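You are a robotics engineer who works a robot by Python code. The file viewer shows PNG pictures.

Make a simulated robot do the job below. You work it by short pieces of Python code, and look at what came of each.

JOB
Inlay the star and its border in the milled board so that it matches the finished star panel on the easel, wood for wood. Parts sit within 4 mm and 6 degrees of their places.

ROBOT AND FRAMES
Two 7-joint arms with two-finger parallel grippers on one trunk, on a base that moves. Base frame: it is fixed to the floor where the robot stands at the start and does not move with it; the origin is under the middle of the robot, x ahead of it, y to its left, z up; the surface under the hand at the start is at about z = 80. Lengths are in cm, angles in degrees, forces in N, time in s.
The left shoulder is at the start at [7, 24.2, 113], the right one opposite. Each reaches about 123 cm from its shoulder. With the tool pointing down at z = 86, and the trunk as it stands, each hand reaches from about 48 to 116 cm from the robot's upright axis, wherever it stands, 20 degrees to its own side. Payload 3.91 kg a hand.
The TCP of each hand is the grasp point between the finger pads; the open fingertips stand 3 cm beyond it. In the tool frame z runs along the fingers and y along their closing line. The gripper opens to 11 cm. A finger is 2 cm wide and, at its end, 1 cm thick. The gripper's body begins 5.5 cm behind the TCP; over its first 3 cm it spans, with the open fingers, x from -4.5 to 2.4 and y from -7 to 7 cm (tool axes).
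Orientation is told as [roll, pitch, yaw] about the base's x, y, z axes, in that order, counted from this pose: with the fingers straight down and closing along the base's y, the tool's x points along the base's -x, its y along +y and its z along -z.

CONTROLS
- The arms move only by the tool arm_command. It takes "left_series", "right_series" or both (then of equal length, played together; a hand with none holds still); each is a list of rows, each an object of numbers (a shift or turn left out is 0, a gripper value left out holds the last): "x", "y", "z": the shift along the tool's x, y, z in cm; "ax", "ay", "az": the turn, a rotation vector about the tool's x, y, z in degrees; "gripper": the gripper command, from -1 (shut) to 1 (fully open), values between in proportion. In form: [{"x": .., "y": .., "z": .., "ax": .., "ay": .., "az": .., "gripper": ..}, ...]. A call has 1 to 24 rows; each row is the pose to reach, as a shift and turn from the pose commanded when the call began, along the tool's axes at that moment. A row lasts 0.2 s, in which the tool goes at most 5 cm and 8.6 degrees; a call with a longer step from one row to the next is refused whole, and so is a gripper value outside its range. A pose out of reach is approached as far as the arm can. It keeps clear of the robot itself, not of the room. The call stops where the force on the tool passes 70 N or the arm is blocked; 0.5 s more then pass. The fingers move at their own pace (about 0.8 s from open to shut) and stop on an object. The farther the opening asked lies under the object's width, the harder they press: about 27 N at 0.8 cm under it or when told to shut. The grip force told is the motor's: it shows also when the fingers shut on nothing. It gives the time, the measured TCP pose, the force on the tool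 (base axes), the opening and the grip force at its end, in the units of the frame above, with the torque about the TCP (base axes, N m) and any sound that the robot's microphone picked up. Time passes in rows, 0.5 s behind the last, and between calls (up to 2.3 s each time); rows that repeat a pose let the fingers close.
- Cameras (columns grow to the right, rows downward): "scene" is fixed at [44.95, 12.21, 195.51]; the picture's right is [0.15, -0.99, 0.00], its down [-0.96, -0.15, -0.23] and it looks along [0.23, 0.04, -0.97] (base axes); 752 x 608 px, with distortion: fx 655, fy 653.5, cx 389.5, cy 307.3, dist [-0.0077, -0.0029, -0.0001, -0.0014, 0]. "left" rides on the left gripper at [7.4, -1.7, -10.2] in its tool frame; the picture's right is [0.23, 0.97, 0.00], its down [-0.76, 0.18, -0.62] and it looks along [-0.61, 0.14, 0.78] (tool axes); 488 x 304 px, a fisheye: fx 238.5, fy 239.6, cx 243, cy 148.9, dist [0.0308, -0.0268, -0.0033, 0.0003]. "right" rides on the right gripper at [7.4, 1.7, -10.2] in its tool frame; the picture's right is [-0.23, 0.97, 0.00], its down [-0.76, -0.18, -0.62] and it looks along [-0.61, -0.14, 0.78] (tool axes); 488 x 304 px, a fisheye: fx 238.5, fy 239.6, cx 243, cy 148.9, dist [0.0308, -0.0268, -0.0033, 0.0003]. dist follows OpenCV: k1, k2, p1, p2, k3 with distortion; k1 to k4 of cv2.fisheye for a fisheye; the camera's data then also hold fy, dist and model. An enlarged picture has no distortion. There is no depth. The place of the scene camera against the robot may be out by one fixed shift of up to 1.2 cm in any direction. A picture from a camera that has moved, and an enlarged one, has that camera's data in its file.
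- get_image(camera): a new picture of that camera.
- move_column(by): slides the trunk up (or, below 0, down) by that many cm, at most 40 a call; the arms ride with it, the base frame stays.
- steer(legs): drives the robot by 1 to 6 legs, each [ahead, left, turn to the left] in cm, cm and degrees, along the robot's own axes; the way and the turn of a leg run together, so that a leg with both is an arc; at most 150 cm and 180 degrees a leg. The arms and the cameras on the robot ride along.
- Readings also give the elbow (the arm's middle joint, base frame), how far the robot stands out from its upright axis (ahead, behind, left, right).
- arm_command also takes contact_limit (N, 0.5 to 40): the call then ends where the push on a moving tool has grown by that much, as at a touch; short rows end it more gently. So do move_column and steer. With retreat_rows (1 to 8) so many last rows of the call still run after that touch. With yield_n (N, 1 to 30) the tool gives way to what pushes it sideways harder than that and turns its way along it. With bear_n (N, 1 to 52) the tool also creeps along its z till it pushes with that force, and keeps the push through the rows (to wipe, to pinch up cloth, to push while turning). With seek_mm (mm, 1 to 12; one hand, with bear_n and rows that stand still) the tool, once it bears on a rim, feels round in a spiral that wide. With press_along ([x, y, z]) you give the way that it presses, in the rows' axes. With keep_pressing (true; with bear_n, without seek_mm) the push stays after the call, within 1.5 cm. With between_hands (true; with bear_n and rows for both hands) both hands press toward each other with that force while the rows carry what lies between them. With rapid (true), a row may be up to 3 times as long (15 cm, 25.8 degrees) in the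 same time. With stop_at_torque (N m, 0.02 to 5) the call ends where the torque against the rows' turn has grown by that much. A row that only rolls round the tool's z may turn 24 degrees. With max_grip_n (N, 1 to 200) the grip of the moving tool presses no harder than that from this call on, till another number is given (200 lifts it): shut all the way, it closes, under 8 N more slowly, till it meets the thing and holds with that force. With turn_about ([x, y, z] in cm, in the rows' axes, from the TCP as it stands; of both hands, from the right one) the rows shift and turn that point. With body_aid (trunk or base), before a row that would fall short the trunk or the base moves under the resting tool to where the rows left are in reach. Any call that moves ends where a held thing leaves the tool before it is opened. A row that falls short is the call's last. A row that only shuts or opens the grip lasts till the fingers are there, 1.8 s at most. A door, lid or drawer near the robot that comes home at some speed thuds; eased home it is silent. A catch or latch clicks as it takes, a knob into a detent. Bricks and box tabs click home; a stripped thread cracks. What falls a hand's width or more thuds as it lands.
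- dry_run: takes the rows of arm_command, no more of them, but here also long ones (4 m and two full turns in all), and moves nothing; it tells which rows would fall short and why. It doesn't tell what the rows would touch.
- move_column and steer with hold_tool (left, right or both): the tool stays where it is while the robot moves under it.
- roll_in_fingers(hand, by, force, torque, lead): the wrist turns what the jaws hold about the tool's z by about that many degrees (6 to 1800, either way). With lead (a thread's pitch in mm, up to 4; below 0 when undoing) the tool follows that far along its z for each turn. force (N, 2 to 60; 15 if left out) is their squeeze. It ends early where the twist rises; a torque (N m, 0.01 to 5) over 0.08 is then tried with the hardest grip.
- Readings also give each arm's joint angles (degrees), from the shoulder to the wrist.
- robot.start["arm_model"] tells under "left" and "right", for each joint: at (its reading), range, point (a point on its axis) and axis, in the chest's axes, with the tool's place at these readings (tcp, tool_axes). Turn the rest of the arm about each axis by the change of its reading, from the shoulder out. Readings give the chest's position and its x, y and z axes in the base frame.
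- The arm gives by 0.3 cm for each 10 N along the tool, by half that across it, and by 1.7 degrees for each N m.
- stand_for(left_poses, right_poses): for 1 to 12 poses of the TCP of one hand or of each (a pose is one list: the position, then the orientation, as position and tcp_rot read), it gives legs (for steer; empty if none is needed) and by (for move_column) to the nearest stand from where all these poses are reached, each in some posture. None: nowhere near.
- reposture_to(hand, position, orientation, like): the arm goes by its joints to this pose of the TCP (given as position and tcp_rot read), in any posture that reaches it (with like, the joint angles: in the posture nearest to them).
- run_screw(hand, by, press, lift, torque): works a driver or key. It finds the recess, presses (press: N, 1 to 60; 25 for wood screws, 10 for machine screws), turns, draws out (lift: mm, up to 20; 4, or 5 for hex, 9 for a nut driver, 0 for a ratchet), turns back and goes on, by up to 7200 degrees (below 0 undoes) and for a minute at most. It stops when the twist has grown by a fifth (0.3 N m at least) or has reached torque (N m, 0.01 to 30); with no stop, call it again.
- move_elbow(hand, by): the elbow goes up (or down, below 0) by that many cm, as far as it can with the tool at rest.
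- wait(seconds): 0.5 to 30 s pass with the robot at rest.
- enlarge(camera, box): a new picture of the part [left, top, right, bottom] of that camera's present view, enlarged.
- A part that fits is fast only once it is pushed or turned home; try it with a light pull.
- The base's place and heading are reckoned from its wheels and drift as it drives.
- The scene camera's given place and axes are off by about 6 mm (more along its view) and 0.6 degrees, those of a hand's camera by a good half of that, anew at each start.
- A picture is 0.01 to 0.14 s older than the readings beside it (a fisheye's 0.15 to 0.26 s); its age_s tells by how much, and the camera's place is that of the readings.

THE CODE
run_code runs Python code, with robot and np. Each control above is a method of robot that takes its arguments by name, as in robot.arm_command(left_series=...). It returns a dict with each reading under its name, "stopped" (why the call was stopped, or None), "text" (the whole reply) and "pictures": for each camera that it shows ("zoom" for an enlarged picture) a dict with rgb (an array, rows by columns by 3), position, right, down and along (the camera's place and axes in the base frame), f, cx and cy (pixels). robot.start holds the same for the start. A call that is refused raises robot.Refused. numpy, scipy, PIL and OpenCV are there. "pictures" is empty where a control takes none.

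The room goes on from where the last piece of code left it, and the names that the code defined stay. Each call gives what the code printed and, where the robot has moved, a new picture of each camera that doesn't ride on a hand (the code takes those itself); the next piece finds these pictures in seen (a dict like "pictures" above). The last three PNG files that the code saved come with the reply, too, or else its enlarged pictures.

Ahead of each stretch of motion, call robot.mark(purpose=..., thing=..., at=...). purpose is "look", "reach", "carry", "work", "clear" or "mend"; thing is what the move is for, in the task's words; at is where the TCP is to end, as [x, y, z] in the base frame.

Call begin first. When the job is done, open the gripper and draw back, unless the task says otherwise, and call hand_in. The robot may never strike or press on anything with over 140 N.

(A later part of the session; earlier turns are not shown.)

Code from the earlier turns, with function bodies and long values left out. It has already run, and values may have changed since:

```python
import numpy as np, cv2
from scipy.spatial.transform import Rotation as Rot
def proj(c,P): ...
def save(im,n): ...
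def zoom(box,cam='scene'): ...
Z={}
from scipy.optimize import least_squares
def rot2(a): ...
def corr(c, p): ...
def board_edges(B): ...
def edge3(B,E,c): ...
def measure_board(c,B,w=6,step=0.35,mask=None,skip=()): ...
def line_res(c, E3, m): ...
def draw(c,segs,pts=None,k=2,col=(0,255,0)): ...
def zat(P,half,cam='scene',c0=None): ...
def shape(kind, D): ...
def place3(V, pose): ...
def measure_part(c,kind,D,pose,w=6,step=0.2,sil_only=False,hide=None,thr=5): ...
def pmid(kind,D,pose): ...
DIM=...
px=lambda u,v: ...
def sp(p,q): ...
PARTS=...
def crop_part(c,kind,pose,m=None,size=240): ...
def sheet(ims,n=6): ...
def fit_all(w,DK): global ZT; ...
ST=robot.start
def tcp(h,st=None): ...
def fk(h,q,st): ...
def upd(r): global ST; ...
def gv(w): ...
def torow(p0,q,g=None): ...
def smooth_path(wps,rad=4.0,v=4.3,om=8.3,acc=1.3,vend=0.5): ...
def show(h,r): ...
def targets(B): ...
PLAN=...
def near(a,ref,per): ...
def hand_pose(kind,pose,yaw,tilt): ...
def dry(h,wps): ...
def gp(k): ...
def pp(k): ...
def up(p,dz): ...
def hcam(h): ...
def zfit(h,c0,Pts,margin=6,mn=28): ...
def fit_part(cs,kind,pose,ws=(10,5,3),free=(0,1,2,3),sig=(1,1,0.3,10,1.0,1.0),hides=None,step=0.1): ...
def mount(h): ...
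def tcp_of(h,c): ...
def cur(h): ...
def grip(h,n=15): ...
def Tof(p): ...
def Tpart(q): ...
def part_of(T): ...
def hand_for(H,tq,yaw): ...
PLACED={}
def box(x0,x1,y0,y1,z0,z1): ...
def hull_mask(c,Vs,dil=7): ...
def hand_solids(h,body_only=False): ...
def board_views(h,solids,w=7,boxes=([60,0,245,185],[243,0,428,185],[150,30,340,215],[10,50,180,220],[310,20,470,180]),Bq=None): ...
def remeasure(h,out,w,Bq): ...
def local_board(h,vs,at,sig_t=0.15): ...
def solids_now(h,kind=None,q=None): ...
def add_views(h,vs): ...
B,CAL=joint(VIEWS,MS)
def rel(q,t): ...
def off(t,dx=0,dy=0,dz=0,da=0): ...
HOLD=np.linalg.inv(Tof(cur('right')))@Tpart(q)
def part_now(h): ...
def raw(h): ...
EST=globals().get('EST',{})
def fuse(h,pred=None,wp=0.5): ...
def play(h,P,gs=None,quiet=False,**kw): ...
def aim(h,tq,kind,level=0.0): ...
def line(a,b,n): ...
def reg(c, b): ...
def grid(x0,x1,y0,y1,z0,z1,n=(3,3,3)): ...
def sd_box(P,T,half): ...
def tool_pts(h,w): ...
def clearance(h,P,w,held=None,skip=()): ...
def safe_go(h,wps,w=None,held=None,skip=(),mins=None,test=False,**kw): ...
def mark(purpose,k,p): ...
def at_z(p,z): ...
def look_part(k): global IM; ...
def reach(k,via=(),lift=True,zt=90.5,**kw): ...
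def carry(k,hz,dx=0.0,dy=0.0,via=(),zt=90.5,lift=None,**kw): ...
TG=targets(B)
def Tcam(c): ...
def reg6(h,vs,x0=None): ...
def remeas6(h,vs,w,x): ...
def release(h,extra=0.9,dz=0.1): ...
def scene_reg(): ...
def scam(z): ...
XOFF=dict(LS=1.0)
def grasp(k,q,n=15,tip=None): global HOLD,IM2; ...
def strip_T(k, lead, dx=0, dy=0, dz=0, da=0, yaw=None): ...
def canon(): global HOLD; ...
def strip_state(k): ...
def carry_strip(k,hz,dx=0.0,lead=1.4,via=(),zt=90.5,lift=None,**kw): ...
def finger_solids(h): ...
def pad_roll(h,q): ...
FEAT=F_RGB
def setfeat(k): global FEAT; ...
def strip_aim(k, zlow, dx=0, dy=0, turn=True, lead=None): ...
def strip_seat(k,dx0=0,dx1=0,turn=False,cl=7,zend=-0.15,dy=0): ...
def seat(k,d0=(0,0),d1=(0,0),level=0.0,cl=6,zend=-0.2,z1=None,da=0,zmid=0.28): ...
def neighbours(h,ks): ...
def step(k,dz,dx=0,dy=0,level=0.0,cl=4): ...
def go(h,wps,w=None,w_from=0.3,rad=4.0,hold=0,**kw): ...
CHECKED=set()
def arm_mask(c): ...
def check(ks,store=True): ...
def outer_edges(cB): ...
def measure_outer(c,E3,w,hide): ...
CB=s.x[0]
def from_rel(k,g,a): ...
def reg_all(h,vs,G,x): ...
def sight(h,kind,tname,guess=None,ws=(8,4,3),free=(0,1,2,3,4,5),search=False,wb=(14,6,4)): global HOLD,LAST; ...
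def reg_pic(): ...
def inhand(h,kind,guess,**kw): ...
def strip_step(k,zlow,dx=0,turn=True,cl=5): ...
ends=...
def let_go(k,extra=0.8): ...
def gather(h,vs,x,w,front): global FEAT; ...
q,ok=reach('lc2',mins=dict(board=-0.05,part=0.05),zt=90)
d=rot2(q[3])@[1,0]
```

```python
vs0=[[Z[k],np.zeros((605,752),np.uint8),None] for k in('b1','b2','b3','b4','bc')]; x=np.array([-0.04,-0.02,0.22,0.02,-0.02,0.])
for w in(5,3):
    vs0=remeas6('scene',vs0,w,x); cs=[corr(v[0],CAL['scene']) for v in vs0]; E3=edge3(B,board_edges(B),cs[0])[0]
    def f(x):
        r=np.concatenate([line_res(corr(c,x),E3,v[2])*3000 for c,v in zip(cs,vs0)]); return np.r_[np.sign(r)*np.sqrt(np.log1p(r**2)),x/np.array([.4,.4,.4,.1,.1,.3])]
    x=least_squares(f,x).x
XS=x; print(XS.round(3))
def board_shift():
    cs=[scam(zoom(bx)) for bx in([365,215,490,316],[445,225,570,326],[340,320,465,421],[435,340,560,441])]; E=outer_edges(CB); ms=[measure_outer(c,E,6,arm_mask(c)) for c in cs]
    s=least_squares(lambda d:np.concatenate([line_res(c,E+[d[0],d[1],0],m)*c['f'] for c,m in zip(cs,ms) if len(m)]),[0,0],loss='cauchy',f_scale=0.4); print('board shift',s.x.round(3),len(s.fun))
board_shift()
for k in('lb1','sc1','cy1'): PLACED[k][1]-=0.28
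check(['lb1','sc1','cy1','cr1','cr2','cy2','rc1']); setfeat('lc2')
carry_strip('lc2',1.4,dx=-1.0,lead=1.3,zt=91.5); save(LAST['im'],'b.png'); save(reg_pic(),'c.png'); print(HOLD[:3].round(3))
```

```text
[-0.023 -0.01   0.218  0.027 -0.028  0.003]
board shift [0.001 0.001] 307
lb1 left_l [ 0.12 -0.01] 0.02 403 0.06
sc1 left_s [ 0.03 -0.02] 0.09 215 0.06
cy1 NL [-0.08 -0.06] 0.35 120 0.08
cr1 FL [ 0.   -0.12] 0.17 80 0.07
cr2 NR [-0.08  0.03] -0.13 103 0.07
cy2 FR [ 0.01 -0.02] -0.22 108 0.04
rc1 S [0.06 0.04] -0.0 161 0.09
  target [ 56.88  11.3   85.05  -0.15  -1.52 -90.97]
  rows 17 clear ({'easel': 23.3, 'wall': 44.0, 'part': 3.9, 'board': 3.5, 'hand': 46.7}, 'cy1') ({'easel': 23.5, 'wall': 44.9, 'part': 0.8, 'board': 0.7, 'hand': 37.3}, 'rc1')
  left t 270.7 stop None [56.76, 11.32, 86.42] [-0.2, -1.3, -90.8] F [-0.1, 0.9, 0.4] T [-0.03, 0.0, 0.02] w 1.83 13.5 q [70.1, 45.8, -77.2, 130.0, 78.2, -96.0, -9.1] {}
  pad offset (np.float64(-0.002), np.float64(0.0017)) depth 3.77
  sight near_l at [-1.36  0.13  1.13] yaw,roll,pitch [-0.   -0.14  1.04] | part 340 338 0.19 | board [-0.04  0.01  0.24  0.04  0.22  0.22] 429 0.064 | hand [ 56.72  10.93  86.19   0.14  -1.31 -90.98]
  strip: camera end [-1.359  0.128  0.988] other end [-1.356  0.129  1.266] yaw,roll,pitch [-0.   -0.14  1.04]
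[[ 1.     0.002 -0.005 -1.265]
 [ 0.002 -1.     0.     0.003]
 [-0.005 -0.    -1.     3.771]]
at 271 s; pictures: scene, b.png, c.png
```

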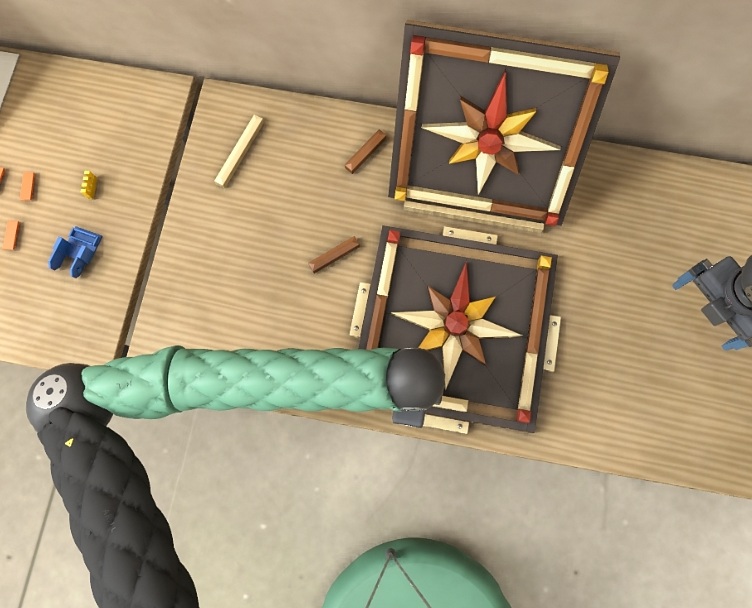

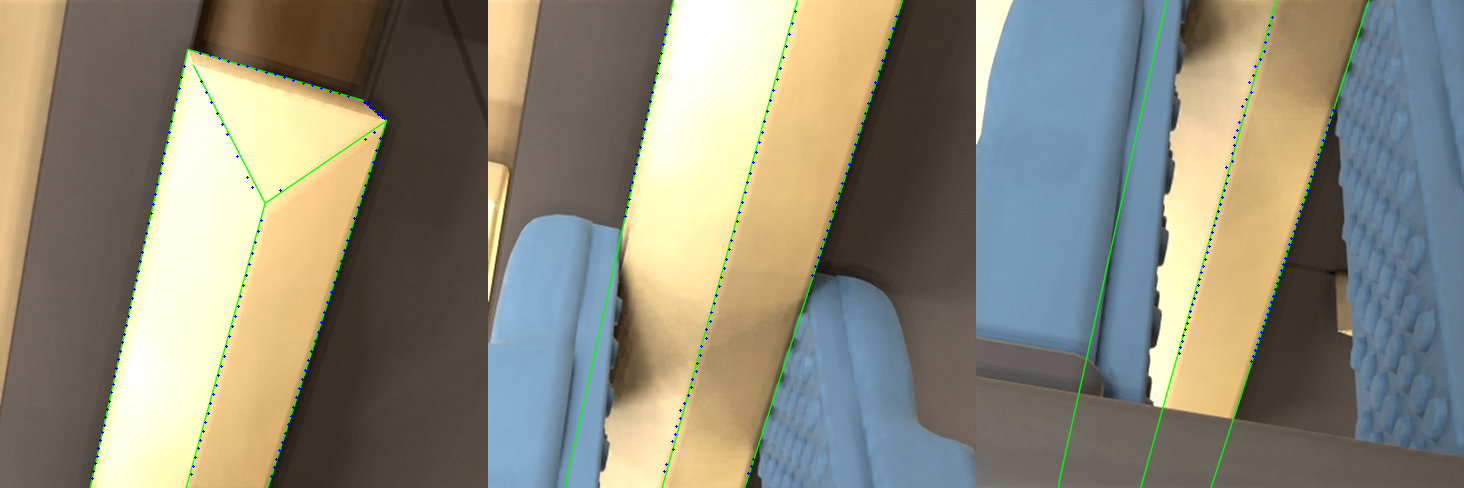

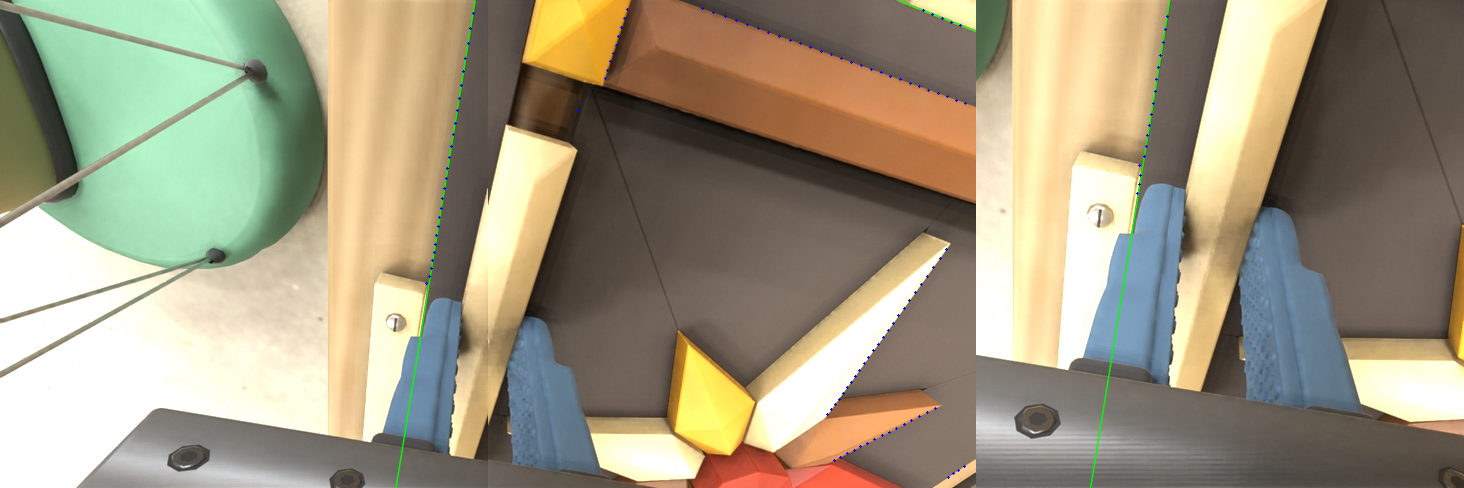

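```python
qq,ends=strip_step('lc2',0.78,dx=-0.45,turn=False); assert not ST['stopped']
if abs(ends[0][1])<0.17 and abs(ends[0][1]-ends[1][1])<0.12: qq,ends=strip_seat('lc2',ends[0][0],-0.05)
save(LAST['im'],'a.png')
```

```text
step [ 0.15  0.91 -0.21  0.    0.    0.  ]
  left t 272.1 stop None [56.87, 12.32, 86.17] [-0.2, -1.3, -90.8] F [0.2, 0.1, -0.7] T [0.06, 0.0, -0.01] w 1.83 13.3 q [69.9, 46.9, -77.1, 130.0, 78.1, -95.7, -10.1] {}
  pad offset (np.float64(-0.003), np.float64(0.0016)) depth 3.77
  sight near_l at [-0.34  0.02  1.  ] yaw,roll,pitch [ 0.05 -0.13  1.05] | part 342 340 0.16 | board [0.04 0.17 0.29 0.06 0.31 0.17] 605 0.068 | hand [ 56.85  11.94  86.06   0.13  -1.34 -90.93]
  strip: camera end [-0.345  0.023  0.861] other end [-0.342  0.011  1.141] yaw,roll,pitch [ 0.05 -0.13  1.05]
  strip: camera end [-0.345  0.023  0.861] other end [-0.342  0.011  1.141] yaw,roll,pitch [ 0.05 -0.13  1.05]
  seat [ 0.02 -0.   -0.1   0.    0.    0.  ]
  left t 274.7 stop None [56.96, 12.53, 85.12] [0.3, -0.3, -90.9] F [0.4, 0.2, 4.0] T [0.02, -0.01, 0.0] w 1.83 13.4 q [69.4, 46.9, -77.9, 129.8, 76.6, -95.9, -10.3] {}
  pad offset (np.float64(-0.01), np.float64(0.0026)) depth 3.78
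  sight near_l at [-0.16 -0.05 -0.02] yaw,roll,pitch [-0.05 -0.32  0.17] | part 331 317 0.24 | board [ 0.02  0.09  0.24  0.16  0.23 -0.02] 544 0.061 | hand [ 56.92  12.17  85.07   0.32  -0.42 -91.01]
  strip: camera end [-0.164 -0.057 -0.045] other end [-0.164 -0.045  0.   ] yaw,roll,pitch [-0.05 -0.32  0.17]
at 275 s; pictures: scene, a.png
```

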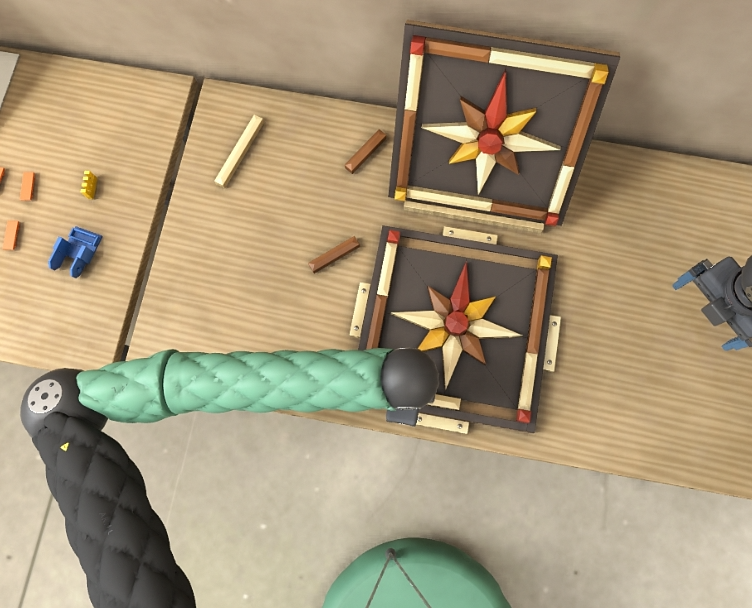

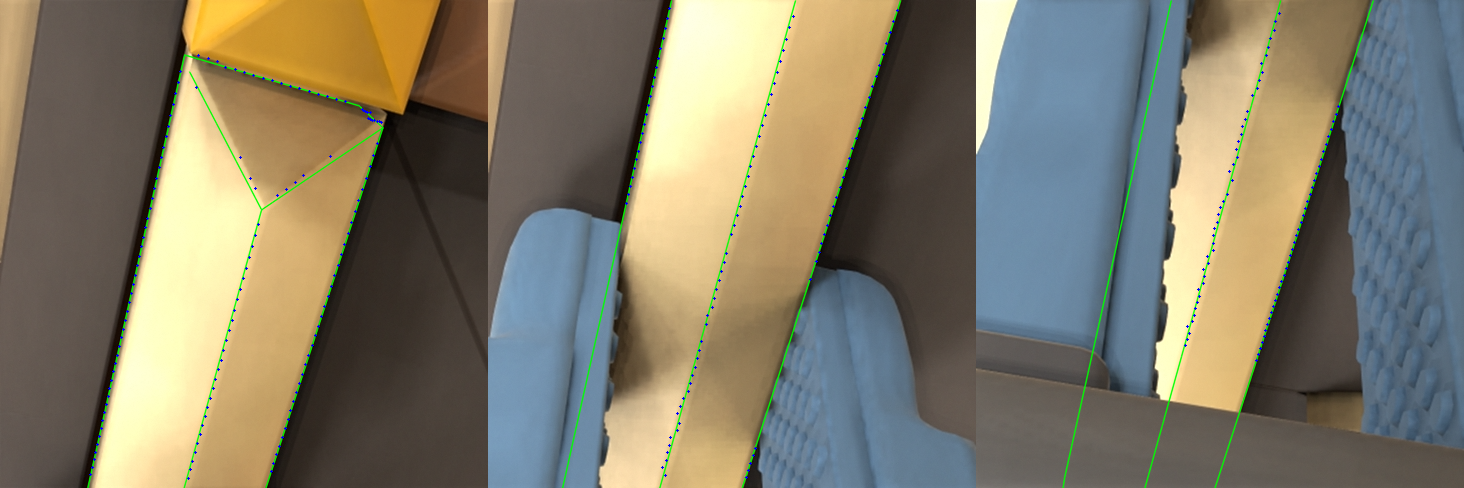

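```python
a=EST['left'].copy(); t=a.copy(); t[:2]+=rot2(TG['near_l'][3])@[0.18,0.03]; t[2]+=0.1
r=play('left',list(line(a,t,2))+[t,t],contact_limit=6); sight('left','LS','near_l',ws=(6,3)); strip_state('lc2')
def gap_pic(k):
    tg=TG[PLAN[k][1]]; z=zat(pmid(PARTS[k][0],DIM,tg),42); c=scam(z); V=place3(shape(PARTS[k][0],DIM)[0],tg)
    return draw(c,[V[[4+i,4+(i+1)%4]] for i in range(4)],k=1)
save(gap_pic('sb2'),'a.png')
```

```text
left t 275.7 stop None [56.9, 12.65, 85.16] [0.2, -0.3, -90.9] F [0.6, 0.4, 0.0] T [-0.01, -0.01, 0.0] w 1.83 12.9 q [69.4, 47.0, -77.8, 129.9, 76.7, -95.9, -10.3] {}
  pad offset (np.float64(-0.004), np.float64(0.0014)) depth 3.76
  sight near_l at [-0.16 -0.03 -0.01] yaw,roll,pitch [ 0.04 -0.41  0.04] | part 324 316 0.25 | board [-0.04  0.02  0.21  0.04  0.23  0.1 ] 552 0.055 | hand [ 56.89  12.28  85.06   0.41  -0.4  -90.94]
  strip: camera end [-0.158 -0.025 -0.016] other end [-0.158 -0.037 -0.004] yaw,roll,pitch [ 0.04 -0.41  0.04]
at 276 s; pictures: scene, a.png
```

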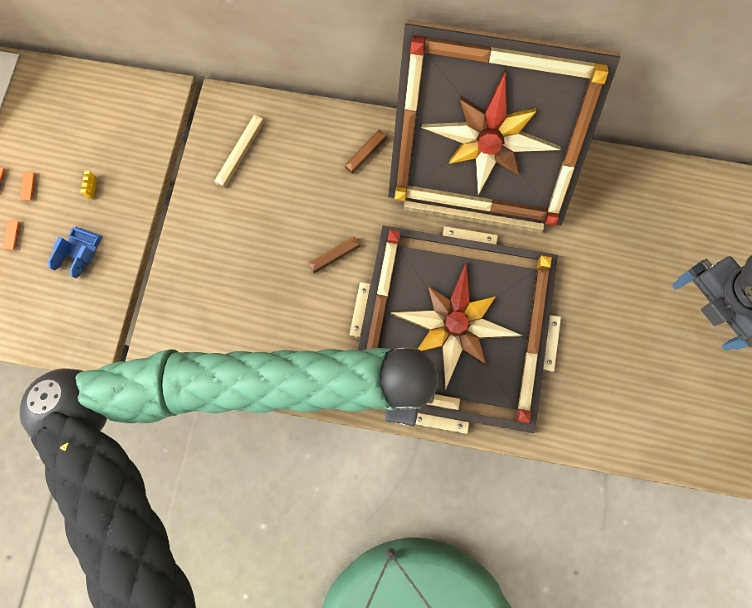

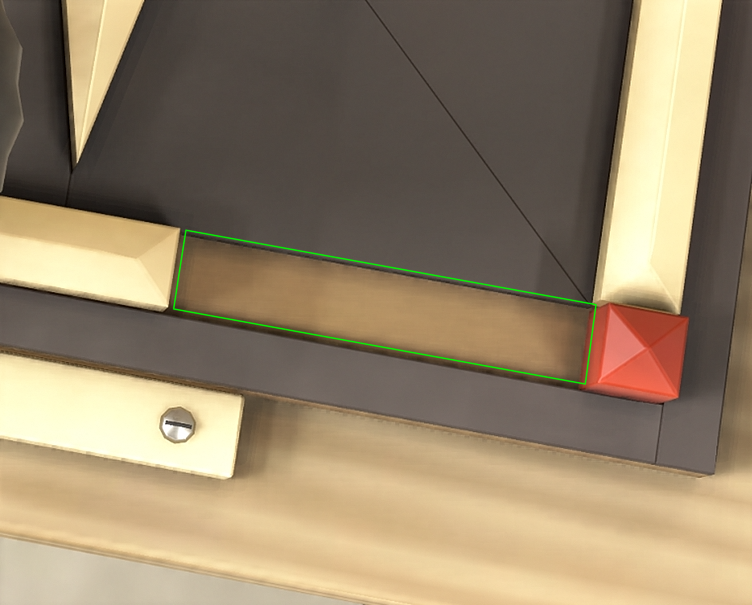

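```python
let_go('lc2',0.7); PLACED['lc2']=off(TG['near_l'],dx=0.02,dy=-0.03)
setfeat('sb2'); q,ok=reach('sb2',mins=dict(board=-0.05,part=0.05),zt=90.5); save(IM,'a.png'); assert ok and np.linalg.norm(q[:2]-PARTS['sb2'][1][:2])<0.7
save(check(['lc2','cy1','cr2','lb1']),'c.png')
grasp('sb2',q)
carry_strip('sb2',2.45,dx=0.75,lead=1.6,zt=92); save(LAST['im'],'b.png'); print(HOLD[:3].round(3))
```

```text
left t 277.2 stop None [56.91, 12.74, 85.15] [0.0, -0.3, -90.9] F [-0.2, -0.1, -0.6] T [0.0, 0.02, 0.0] w 2.51 0.0 q [69.4, 47.0, -77.8, 129.7, 76.9, -96.0, -10.4] {}
  rows 12 clear ({'easel': 24.0, 'wall': 42.2, 'part': 0.3, 'board': 0.3, 'hand': 38.3}, 'lc2') ({'easel': 12.8, 'wall': 25.7, 'part': 2.3, 'board': 5.4, 'hand': 41.0}, 'sb2')
  left t 280.6 stop None [80.27, 29.92, 86.97] [0.0, 0.1, -49.1] F [0.6, -0.3, 0.7] T [-0.02, -0.03, 0.0] w 4.23 0.1 q [72.4, 50.6, -72.7, 99.6, 79.2, -94.9, -2.2] {}
  look sb2 was [ 80.23  29.6   80.25 -48.87] now [ 80.09  29.45  80.03 -48.89] 283 265 0.3
lc2 near_l [0.04 0.01] 0.07 507 0.1
cy1 NL [-0.08 -0.05] 0.2 91 0.06
cr2 NR [-0.08  0.03] -0.09 110 0.09
lb1 left_l [ 0.13 -0.01] 0.05 409 0.11
  grasp [ 80.09  29.45  83.87   0.     0.   -48.89] from [ 80.25  29.65  86.88   0.01   0.04 -49.11]
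  left t 281.5 stop None [80.06, 29.73, 83.96] [0.0, 0.1, -49.1] F [-0.3, -0.7, 0.1] T [-0.03, 0.02, -0.02] w 4.23 0.1 q [71.1, 50.5, -74.2, 99.4, 78.1, -92.6, -2.1] {}
  left t 283.4 stop None [80.03, 29.7, 83.96] [0.0, 0.0, -48.8] F [0.8, -0.7, -0.1] T [0.0, -0.03, 0.0] w 1.78 13.5 q [71.0, 50.6, -74.0, 99.6, 78.0, -92.5, -1.9] {}
  pad offset (np.float64(0.011), np.float64(-0.0031)) depth 3.73
  held [ 79.92  29.5   80.09 -49.01   0.     0.  ] 245 231 0.29 grip pt in tool [0.   0.01 3.73] cur [ 79.91  29.5   83.83   0.01  -0.12 -49.01]
  target [ 56.64  -0.91  85.05   0.01  -1.72 -91.06]
  rows 15 clear ({'easel': 9.9, 'wall': 25.9, 'part': 4.5, 'board': 3.5, 'hand': 43.4}, 'cr1') ({'easel': 13.1, 'wall': 31.4, 'part': 0.6, 'board': 1.8, 'hand': 27.0}, 'lc2')
  left t 287.5 stop None [56.81, -0.82, 87.4] [0.0, -1.6, -90.9] F [-0.6, -0.4, 0.0] T [0.0, 0.03, 0.01] w 1.78 12.6 q [72.1, 31.4, -78.6, 124.8, 77.8, -98.3, 0.0] {}
  pad offset (np.float64(-0.007), np.float64(0.0004)) depth 3.67
  sight near_s at [ 0.62 -0.25  2.27] yaw,roll,pitch [ 0.27 -0.3   1.84] | part 210 204 0.1 | board [-0.02  0.01  0.24  0.11  0.26  0.14] 481 0.112 | hand [ 56.88  -1.06  87.26   0.3   -1.58 -90.72]
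  strip: camera end [ 0.621 -0.23   2.111] other end [ 0.626 -0.276  2.426] yaw,roll,pitch [ 0.27 -0.3   1.84]
[[ 1.     0.001  0.005  0.018]
 [ 0.001 -1.     0.     0.001]
 [ 0.005 -0.    -1.     3.669]]
at 288 s; pictures: scene, a.png, c.png, b.png
```

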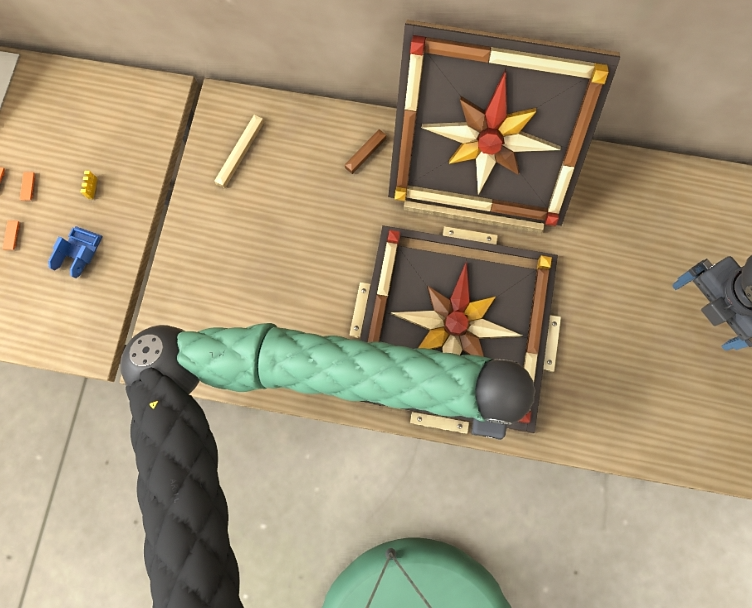

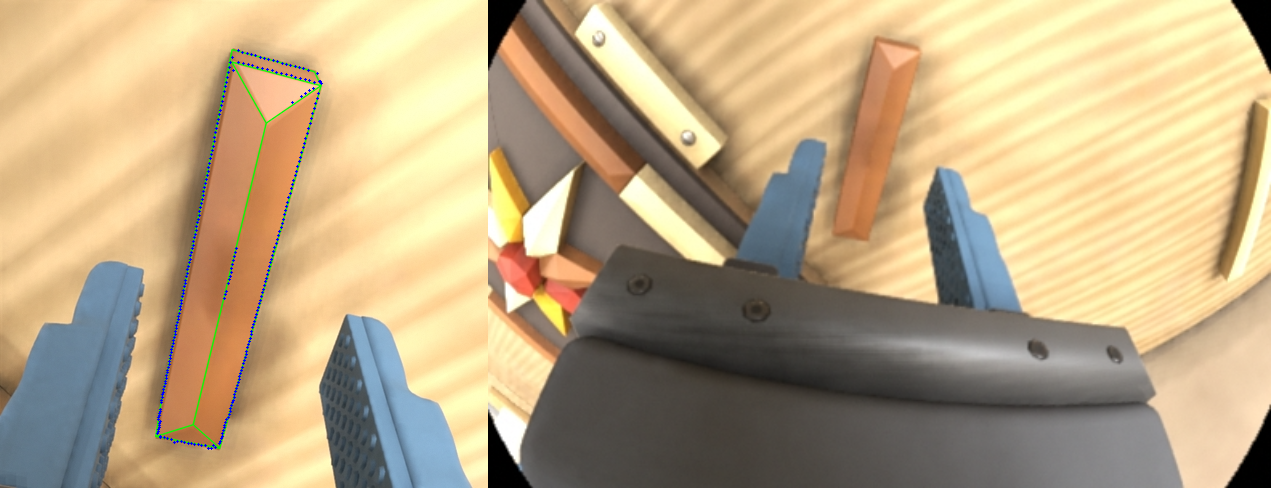

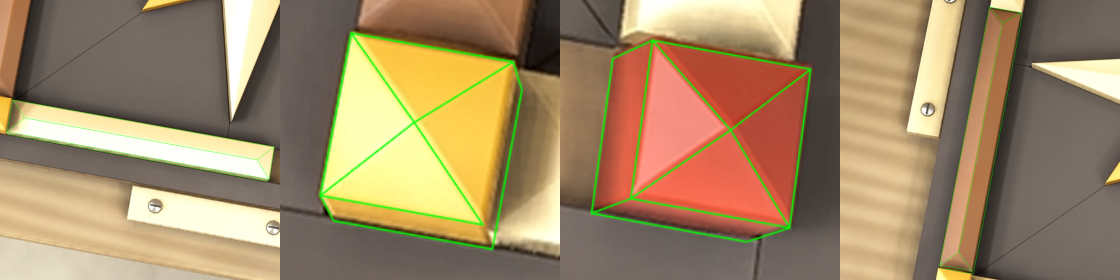

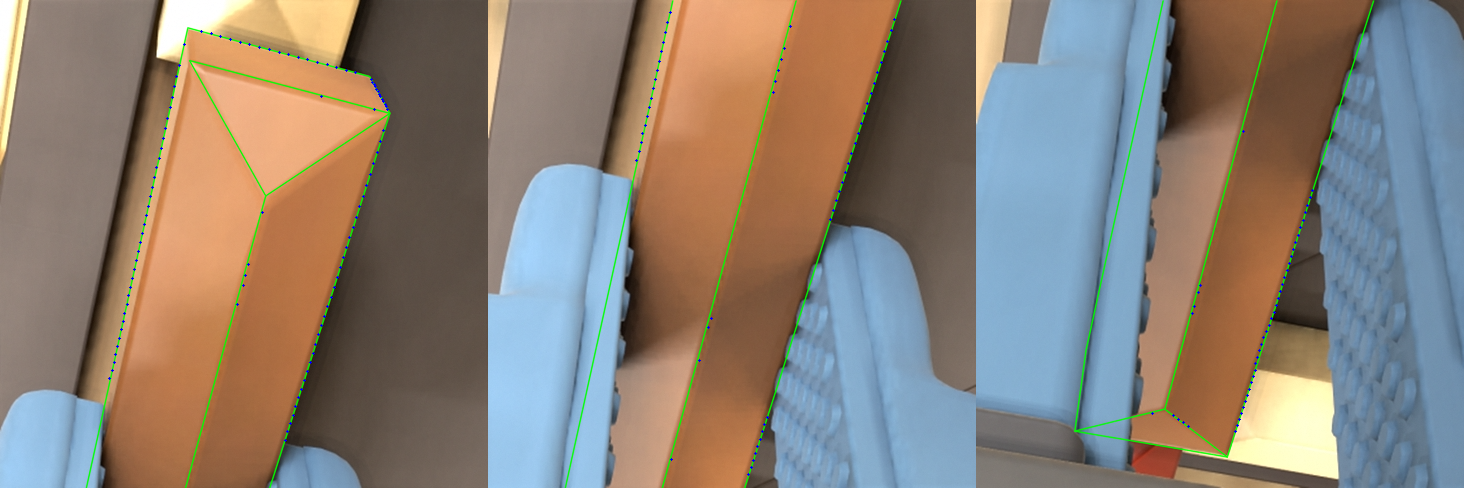

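```python
setfeat('sb2')
qq,ends=strip_step('sb2',1.72,dx=0.1,turn=False)
save(LAST['im'],'a.png') if isinstance(LAST['im'],np.ndarray) else None
print(EST['left'].round(2))
```

```text
step [-0.24 -0.52 -0.39 -0.    0.    0.  ]
  left t 289.1 stop None [56.57, -1.41, 86.93] [0.0, -1.6, -90.9] F [-0.5, -0.2, -0.4] T [0.0, 0.01, -0.02] w 1.78 12.9 q [71.8, 30.8, -78.9, 124.8, 77.4, -98.3, 0.6] {}
  pad offset (np.float64(-0.007), np.float64(0.0001)) depth 3.67
  sight near_s at [0.08 0.07 1.93] yaw,roll,pitch [ 0.32 -0.3   1.76] | part 205 189 0.1 | board [0.1  0.04 0.23 0.05 0.32 0.22] 411 0.121 | hand [ 56.54  -1.6   86.93   0.3   -1.56 -90.68]
  strip: camera end [0.08  0.095 1.784] other end [0.084 0.04  2.085] yaw,roll,pitch [ 0.32 -0.3   1.76]
[ 56.54  -1.6   86.93   0.3   -1.56 -90.68]
at 289 s; pictures: scene, a.png
```

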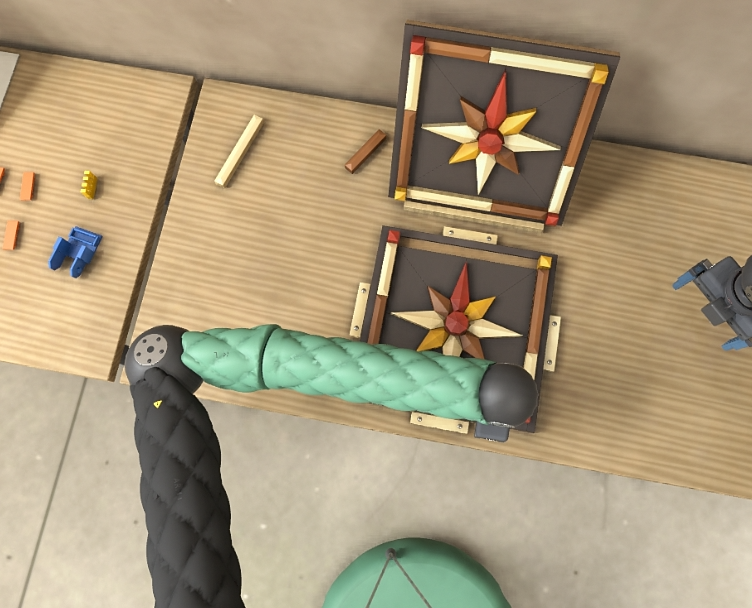

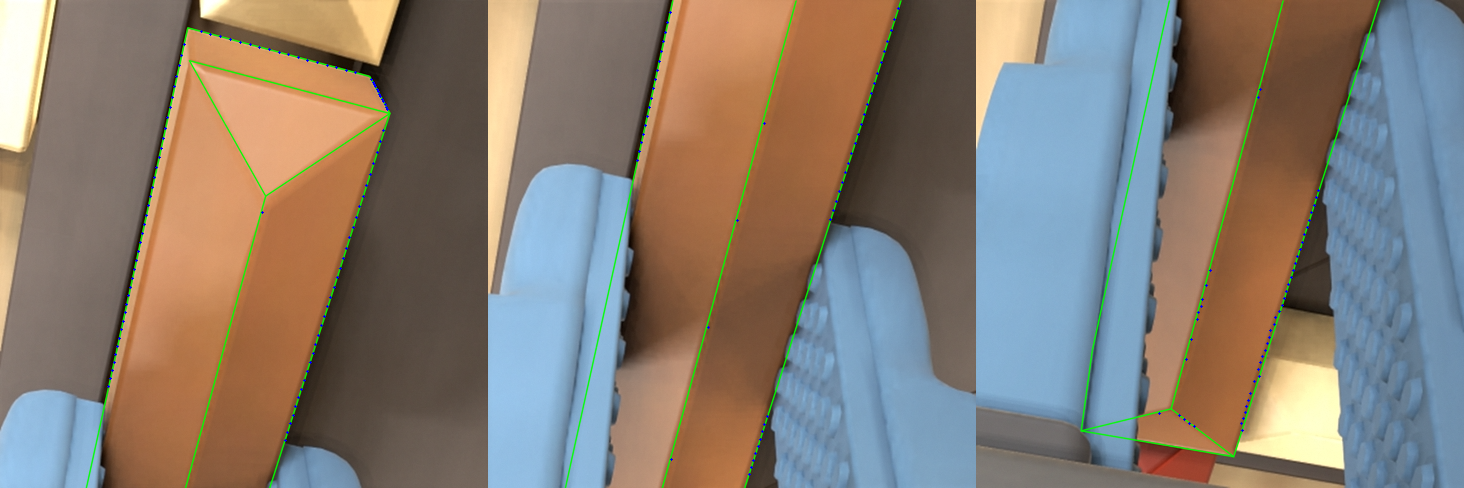

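```python
qq,ends=strip_step('sb2',0.78,dx=0.03,turn=False)
save(LAST['im'],'a.png')
print(PLACED['lc2'],PLACED['cr2'])
```

```text
step [ 0.09 -0.05 -1.    0.    0.    0.  ]
  left t 290.7 stop None [56.59, -1.31, 86.05] [0.0, -1.6, -90.9] F [-0.6, -0.1, 0.3] T [0.01, -0.02, 0.0] w 1.78 12.9 q [71.2, 30.9, -79.4, 124.5, 76.5, -97.8, 0.2] {}
  pad offset (np.float64(-0.014), np.float64(0.0036)) depth 3.65
  sight near_s at [ 0.08 -0.06  0.96] yaw,roll,pitch [ 0.21 -0.32  2.85] | part 209 194 0.13 | board [-0.05 -0.04  0.31  0.07  0.27  0.16] 328 0.088 | hand [ 56.68  -1.55  85.93   0.32  -1.6  -90.72]
  strip: camera end [ 0.073 -0.043  0.717] other end [ 0.085 -0.08   1.205] yaw,roll,pitch [ 0.21 -0.32  2.85]
[56.85883164 10.96753818 81.34355884 89.008113  ] [ 56.43898677  -7.69701023  81.34355884 -91.15753413]
at 291 s; pictures: scene, a.png
```

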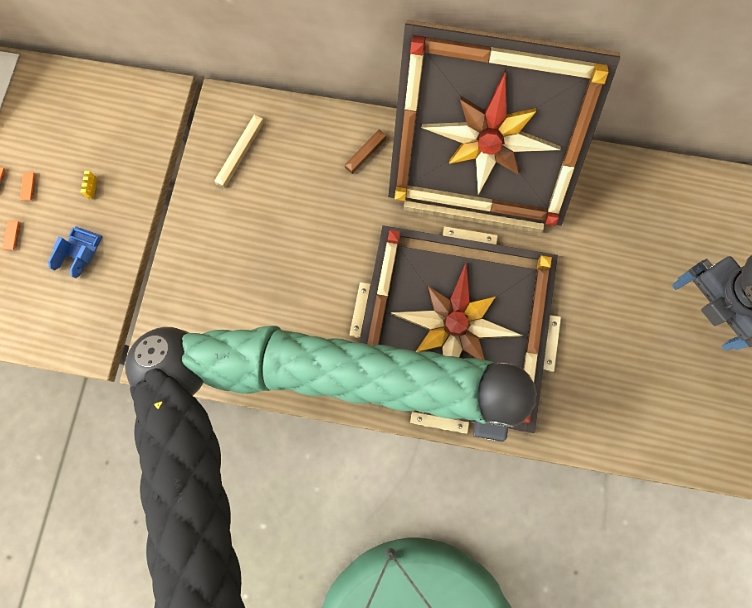

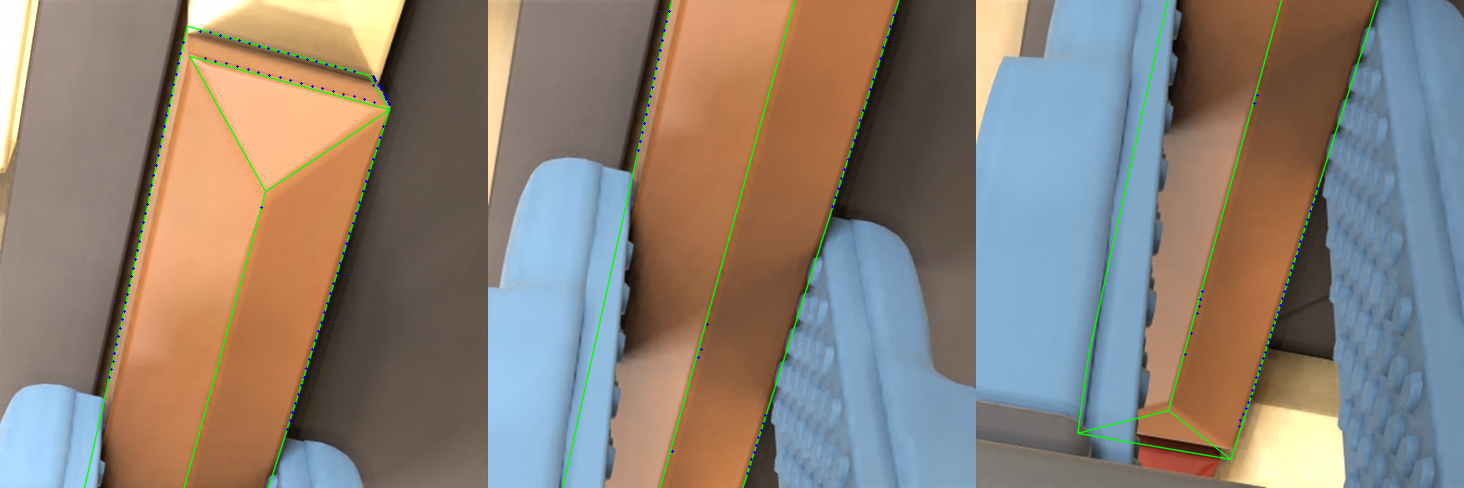

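```python
Rr=Rot.from_rotvec([0,0.019,0]).as_matrix()
H=HOLD.copy(); H[:3,:3]=Rr@H[:3,:3]
if abs(H[2,0])>0.02: H=HOLD.copy(); H[:3,:3]=Rr.T@H[:3,:3]
H[2,3]=3.67; HOLD=H; print(HOLD.round(3)); strip_state('sb2')
qq,ends=strip_seat('sb2',0.02,0.02)
save(LAST['im'],'a.png')
```

```text
[[ 1.     0.002  0.003 -0.04 ]
 [ 0.002 -1.     0.    -0.001]
 [ 0.003 -0.    -1.     3.67 ]
 [ 0.     0.     0.     1.   ]]
  strip: camera end [ 0.076 -0.043  0.79 ] other end [ 0.081 -0.08   1.092] yaw,roll,pitch [ 0.22 -0.31  1.77]
  strip: camera end [ 0.076 -0.043  0.79 ] other end [ 0.081 -0.08   1.092] yaw,roll,pitch [ 0.22 -0.31  1.77]
  seat [-0.05 -0.06 -0.03  0.    0.    0.  ]
  left t 292.7 stop None [56.57, -1.54, 85.09] [-0.1, 0.0, -91.0] F [-0.3, 1.4, 3.9] T [0.05, 0.01, -0.04] w 1.78 13.2 q [71.1, 30.1, -80.6, 124.0, 75.7, -98.7, 0.3] {}
  pad offset (np.float64(-0.001), np.float64(0.0009)) depth 3.67
  sight near_s at [-0.11  0.02 -0.05] yaw,roll,pitch [-0.12 -0.22  0.27] | part 183 177 0.07 | board [ 0.07 -0.08  0.32  0.04  0.19  0.1 ] 279 0.084 | hand [ 56.59  -1.81  84.94   0.22   0.12 -91.11]
  strip: camera end [-0.107  0.007 -0.077] other end [-0.107  0.028 -0.031] yaw,roll,pitch [-0.12 -0.22  0.27]
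at 293 s; pictures: scene, a.png
```

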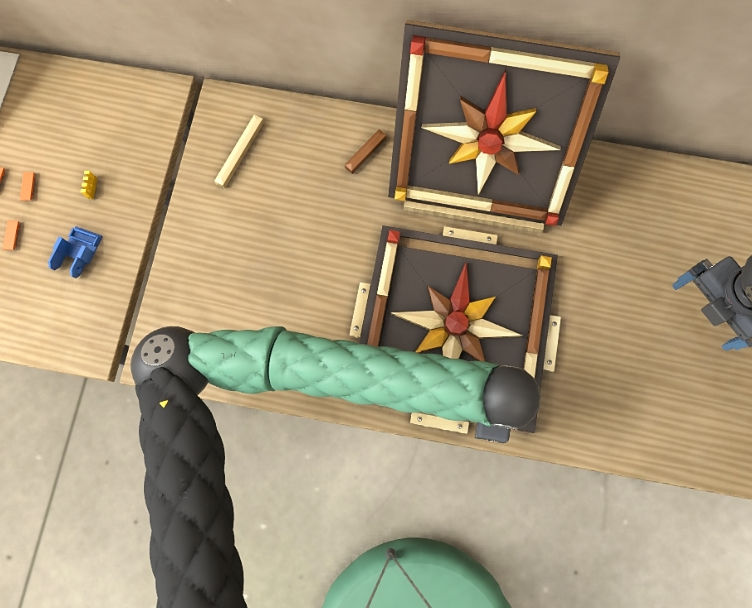

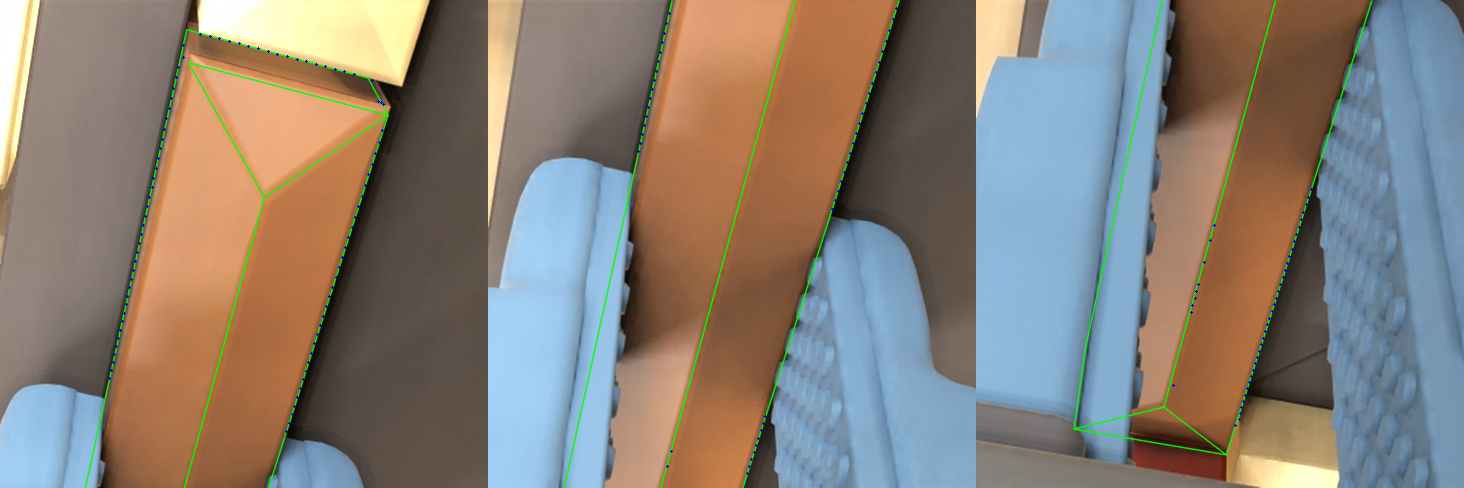

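```python
let_go('sb2',0.7)
setfeat('sb1')
print(gp('sb1').round(2),pp('sb1').round(2))
import inspect
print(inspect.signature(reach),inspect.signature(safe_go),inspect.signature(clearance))
try:
    print(reach('sb1',via=[np.array([80,26,91.5,0,-10,-52.])],test=True))
except Exception as e: print('err',e)
```

```text
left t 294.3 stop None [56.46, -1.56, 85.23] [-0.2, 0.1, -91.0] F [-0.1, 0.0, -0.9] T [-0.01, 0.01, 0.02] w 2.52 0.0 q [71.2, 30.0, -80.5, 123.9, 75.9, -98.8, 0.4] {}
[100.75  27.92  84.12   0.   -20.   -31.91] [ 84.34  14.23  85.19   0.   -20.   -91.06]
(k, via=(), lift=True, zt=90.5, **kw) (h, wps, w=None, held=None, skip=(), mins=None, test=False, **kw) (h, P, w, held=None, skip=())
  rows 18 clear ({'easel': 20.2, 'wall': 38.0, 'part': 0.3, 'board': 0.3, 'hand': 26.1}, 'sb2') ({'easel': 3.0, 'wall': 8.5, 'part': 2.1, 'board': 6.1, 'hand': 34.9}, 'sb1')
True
at 294 s; pictures: scene
```

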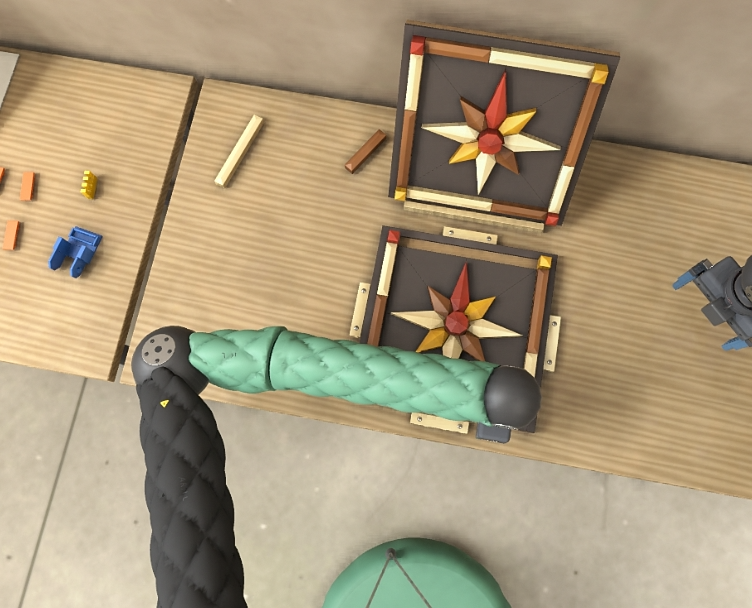

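```python
print(clearance('left',np.array([gp('sb1')]),3.4,skip=('sb1',)), clearance('left',np.array([pp('sb1')]),2.6,skip=('sb1',)))
print(dry('left',[at_z(EST['left'],90.5),np.array([80,26,91.5,0,-10,-52.]),up(gp('sb1'),4),gp('sb1')]))
q,ok=reach('sb1',via=[np.array([80,26,91.5,0,-10,-52.])],mins=dict(board=-0.05,part=0.05))
print(q,ok); save(IM,'a.png')
```

```text
({'easel': 1.5, 'wall': 7.7, 'part': 99.0, 'board': 10.5, 'hand': 52.8}, None) ({'easel': 2.6, 'wall': 21.5, 'part': 2.8, 'board': 0.2, 'hand': 38.6}, 'rb2')
every row is in reach
  rows 18 clear ({'easel': 20.2, 'wall': 38.0, 'part': 0.3, 'board': 0.3, 'hand': 26.1}, 'sb2') ({'easel': 3.0, 'wall': 8.5, 'part': 2.1, 'board': 6.1, 'hand': 34.9}, 'sb1')
  left t 298.3 stop None [99.9, 28.93, 86.78] [-0.3, -19.9, -31.9] F [0.2, 0.3, 0.1] T [-0.01, 0.01, -0.04] w 4.21 0.1 q [71.3, 39.0, -66.1, 74.9, 73.0, -76.9, -0.3] {}
  look sb1 was [101.62  27.37  80.25 -31.91] now [101.57  27.12  79.92 -32.04] 335 279 0.24
[101.57214188  27.12477188  79.92383684 -32.03571276   0.           0.        ] True
at 298 s; pictures: scene, a.png
```

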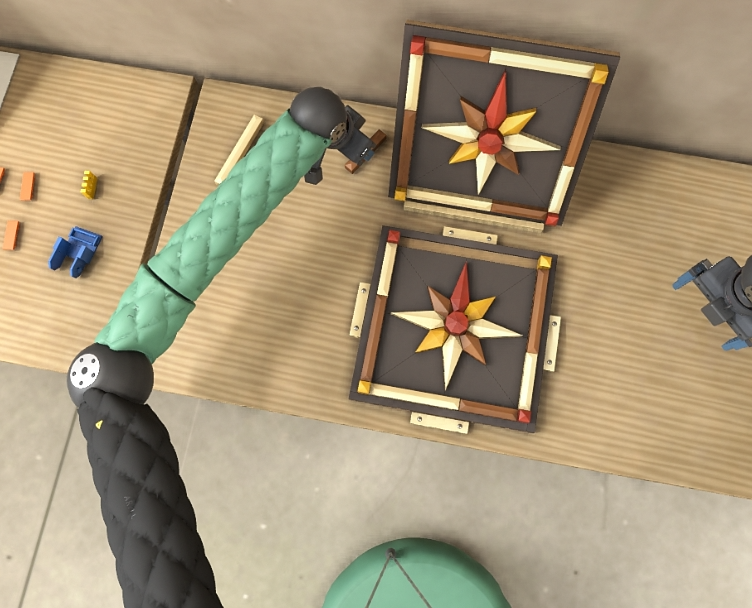

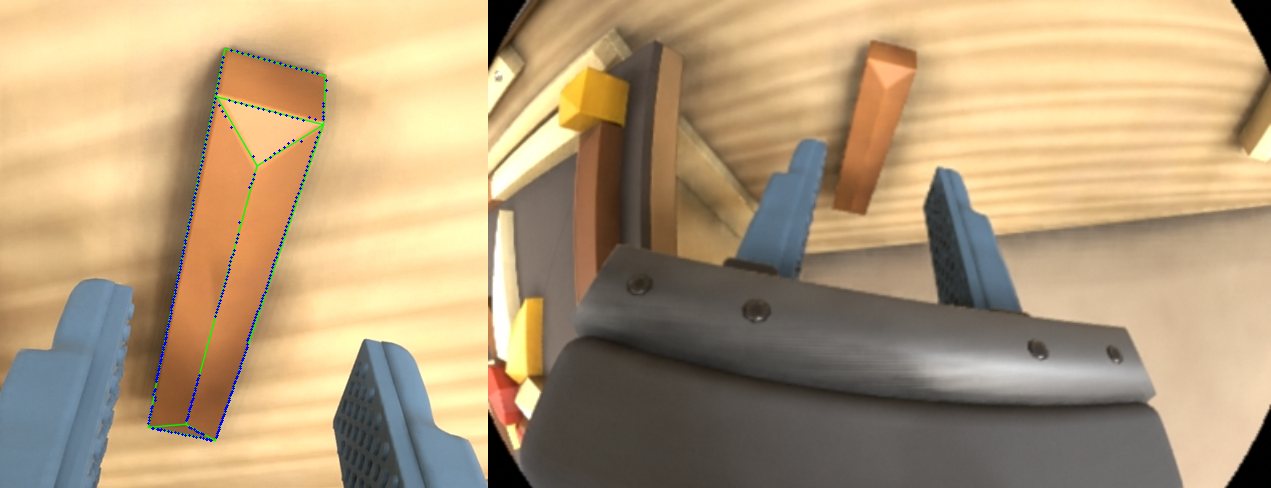

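```python
im=check(['sb2','lc2','cr2','cr1','cy2']); save(im,'a.png'); setfeat('sb1')
g=hand_pose('SS',np.r_[q[:2],80.05,q[3]],PLAN['sb1'][2],PLAN['sb1'][4]); print(g.round(2))
for w in(4.2,3,1.8): print(w,clearance('left',np.array([g]),w,skip=('sb1',)))
print(XOFF)
```

```text
sb2 near_s [-0.11  0.07] 0.0 309 0.09
lc2 near_l [0.06 0.01] 0.09 486 0.11
cr2 NR [-0.08  0.03] -0.22 113 0.1
cr1 FL [ 0.01 -0.11] 0.14 105 0.08
cy2 FR [ 0.01 -0.02] -0.18 115 0.05
[100.7   27.67  83.92   0.   -20.   -32.04]
4.2 ({'easel': 1.2, 'wall': 7.7, 'part': 99.0, 'board': 10.3, 'hand': 52.5}, None)
3 ({'easel': 1.2, 'wall': 7.7, 'part': 99.0, 'board': 10.3, 'hand': 52.5}, None)
1.8 ({'easel': 1.2, 'wall': 7.7, 'part': 99.0, 'board': 10.3, 'hand': 52.5}, None)
{'LS': 1.15}
at 298 s; pictures: a.png
```

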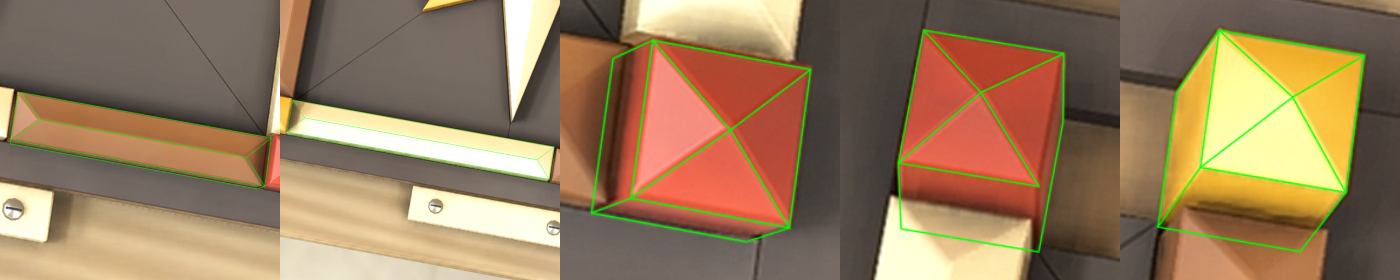

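```python
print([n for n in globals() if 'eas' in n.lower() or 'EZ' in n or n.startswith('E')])
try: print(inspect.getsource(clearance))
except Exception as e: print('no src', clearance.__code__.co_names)
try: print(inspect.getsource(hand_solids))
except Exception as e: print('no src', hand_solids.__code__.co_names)
z=zoom([290,70,450,230]); save(z['rgb'] if isinstance(z,dict) else z,'a.png')
```

```text
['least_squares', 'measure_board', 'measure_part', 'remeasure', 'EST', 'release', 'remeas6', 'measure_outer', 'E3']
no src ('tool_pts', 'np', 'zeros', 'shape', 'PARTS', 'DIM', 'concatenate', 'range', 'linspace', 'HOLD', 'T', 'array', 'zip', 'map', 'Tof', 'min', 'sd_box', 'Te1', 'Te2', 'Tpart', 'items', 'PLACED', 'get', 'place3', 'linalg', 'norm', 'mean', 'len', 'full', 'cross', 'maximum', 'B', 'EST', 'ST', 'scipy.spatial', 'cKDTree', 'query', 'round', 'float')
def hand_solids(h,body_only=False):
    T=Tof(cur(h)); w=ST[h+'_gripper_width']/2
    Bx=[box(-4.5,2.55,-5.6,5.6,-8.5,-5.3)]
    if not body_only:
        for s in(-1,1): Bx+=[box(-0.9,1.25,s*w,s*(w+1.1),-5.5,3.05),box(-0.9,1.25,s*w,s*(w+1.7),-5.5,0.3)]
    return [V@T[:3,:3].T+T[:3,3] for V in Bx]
at 298 s; pictures: a.png
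```

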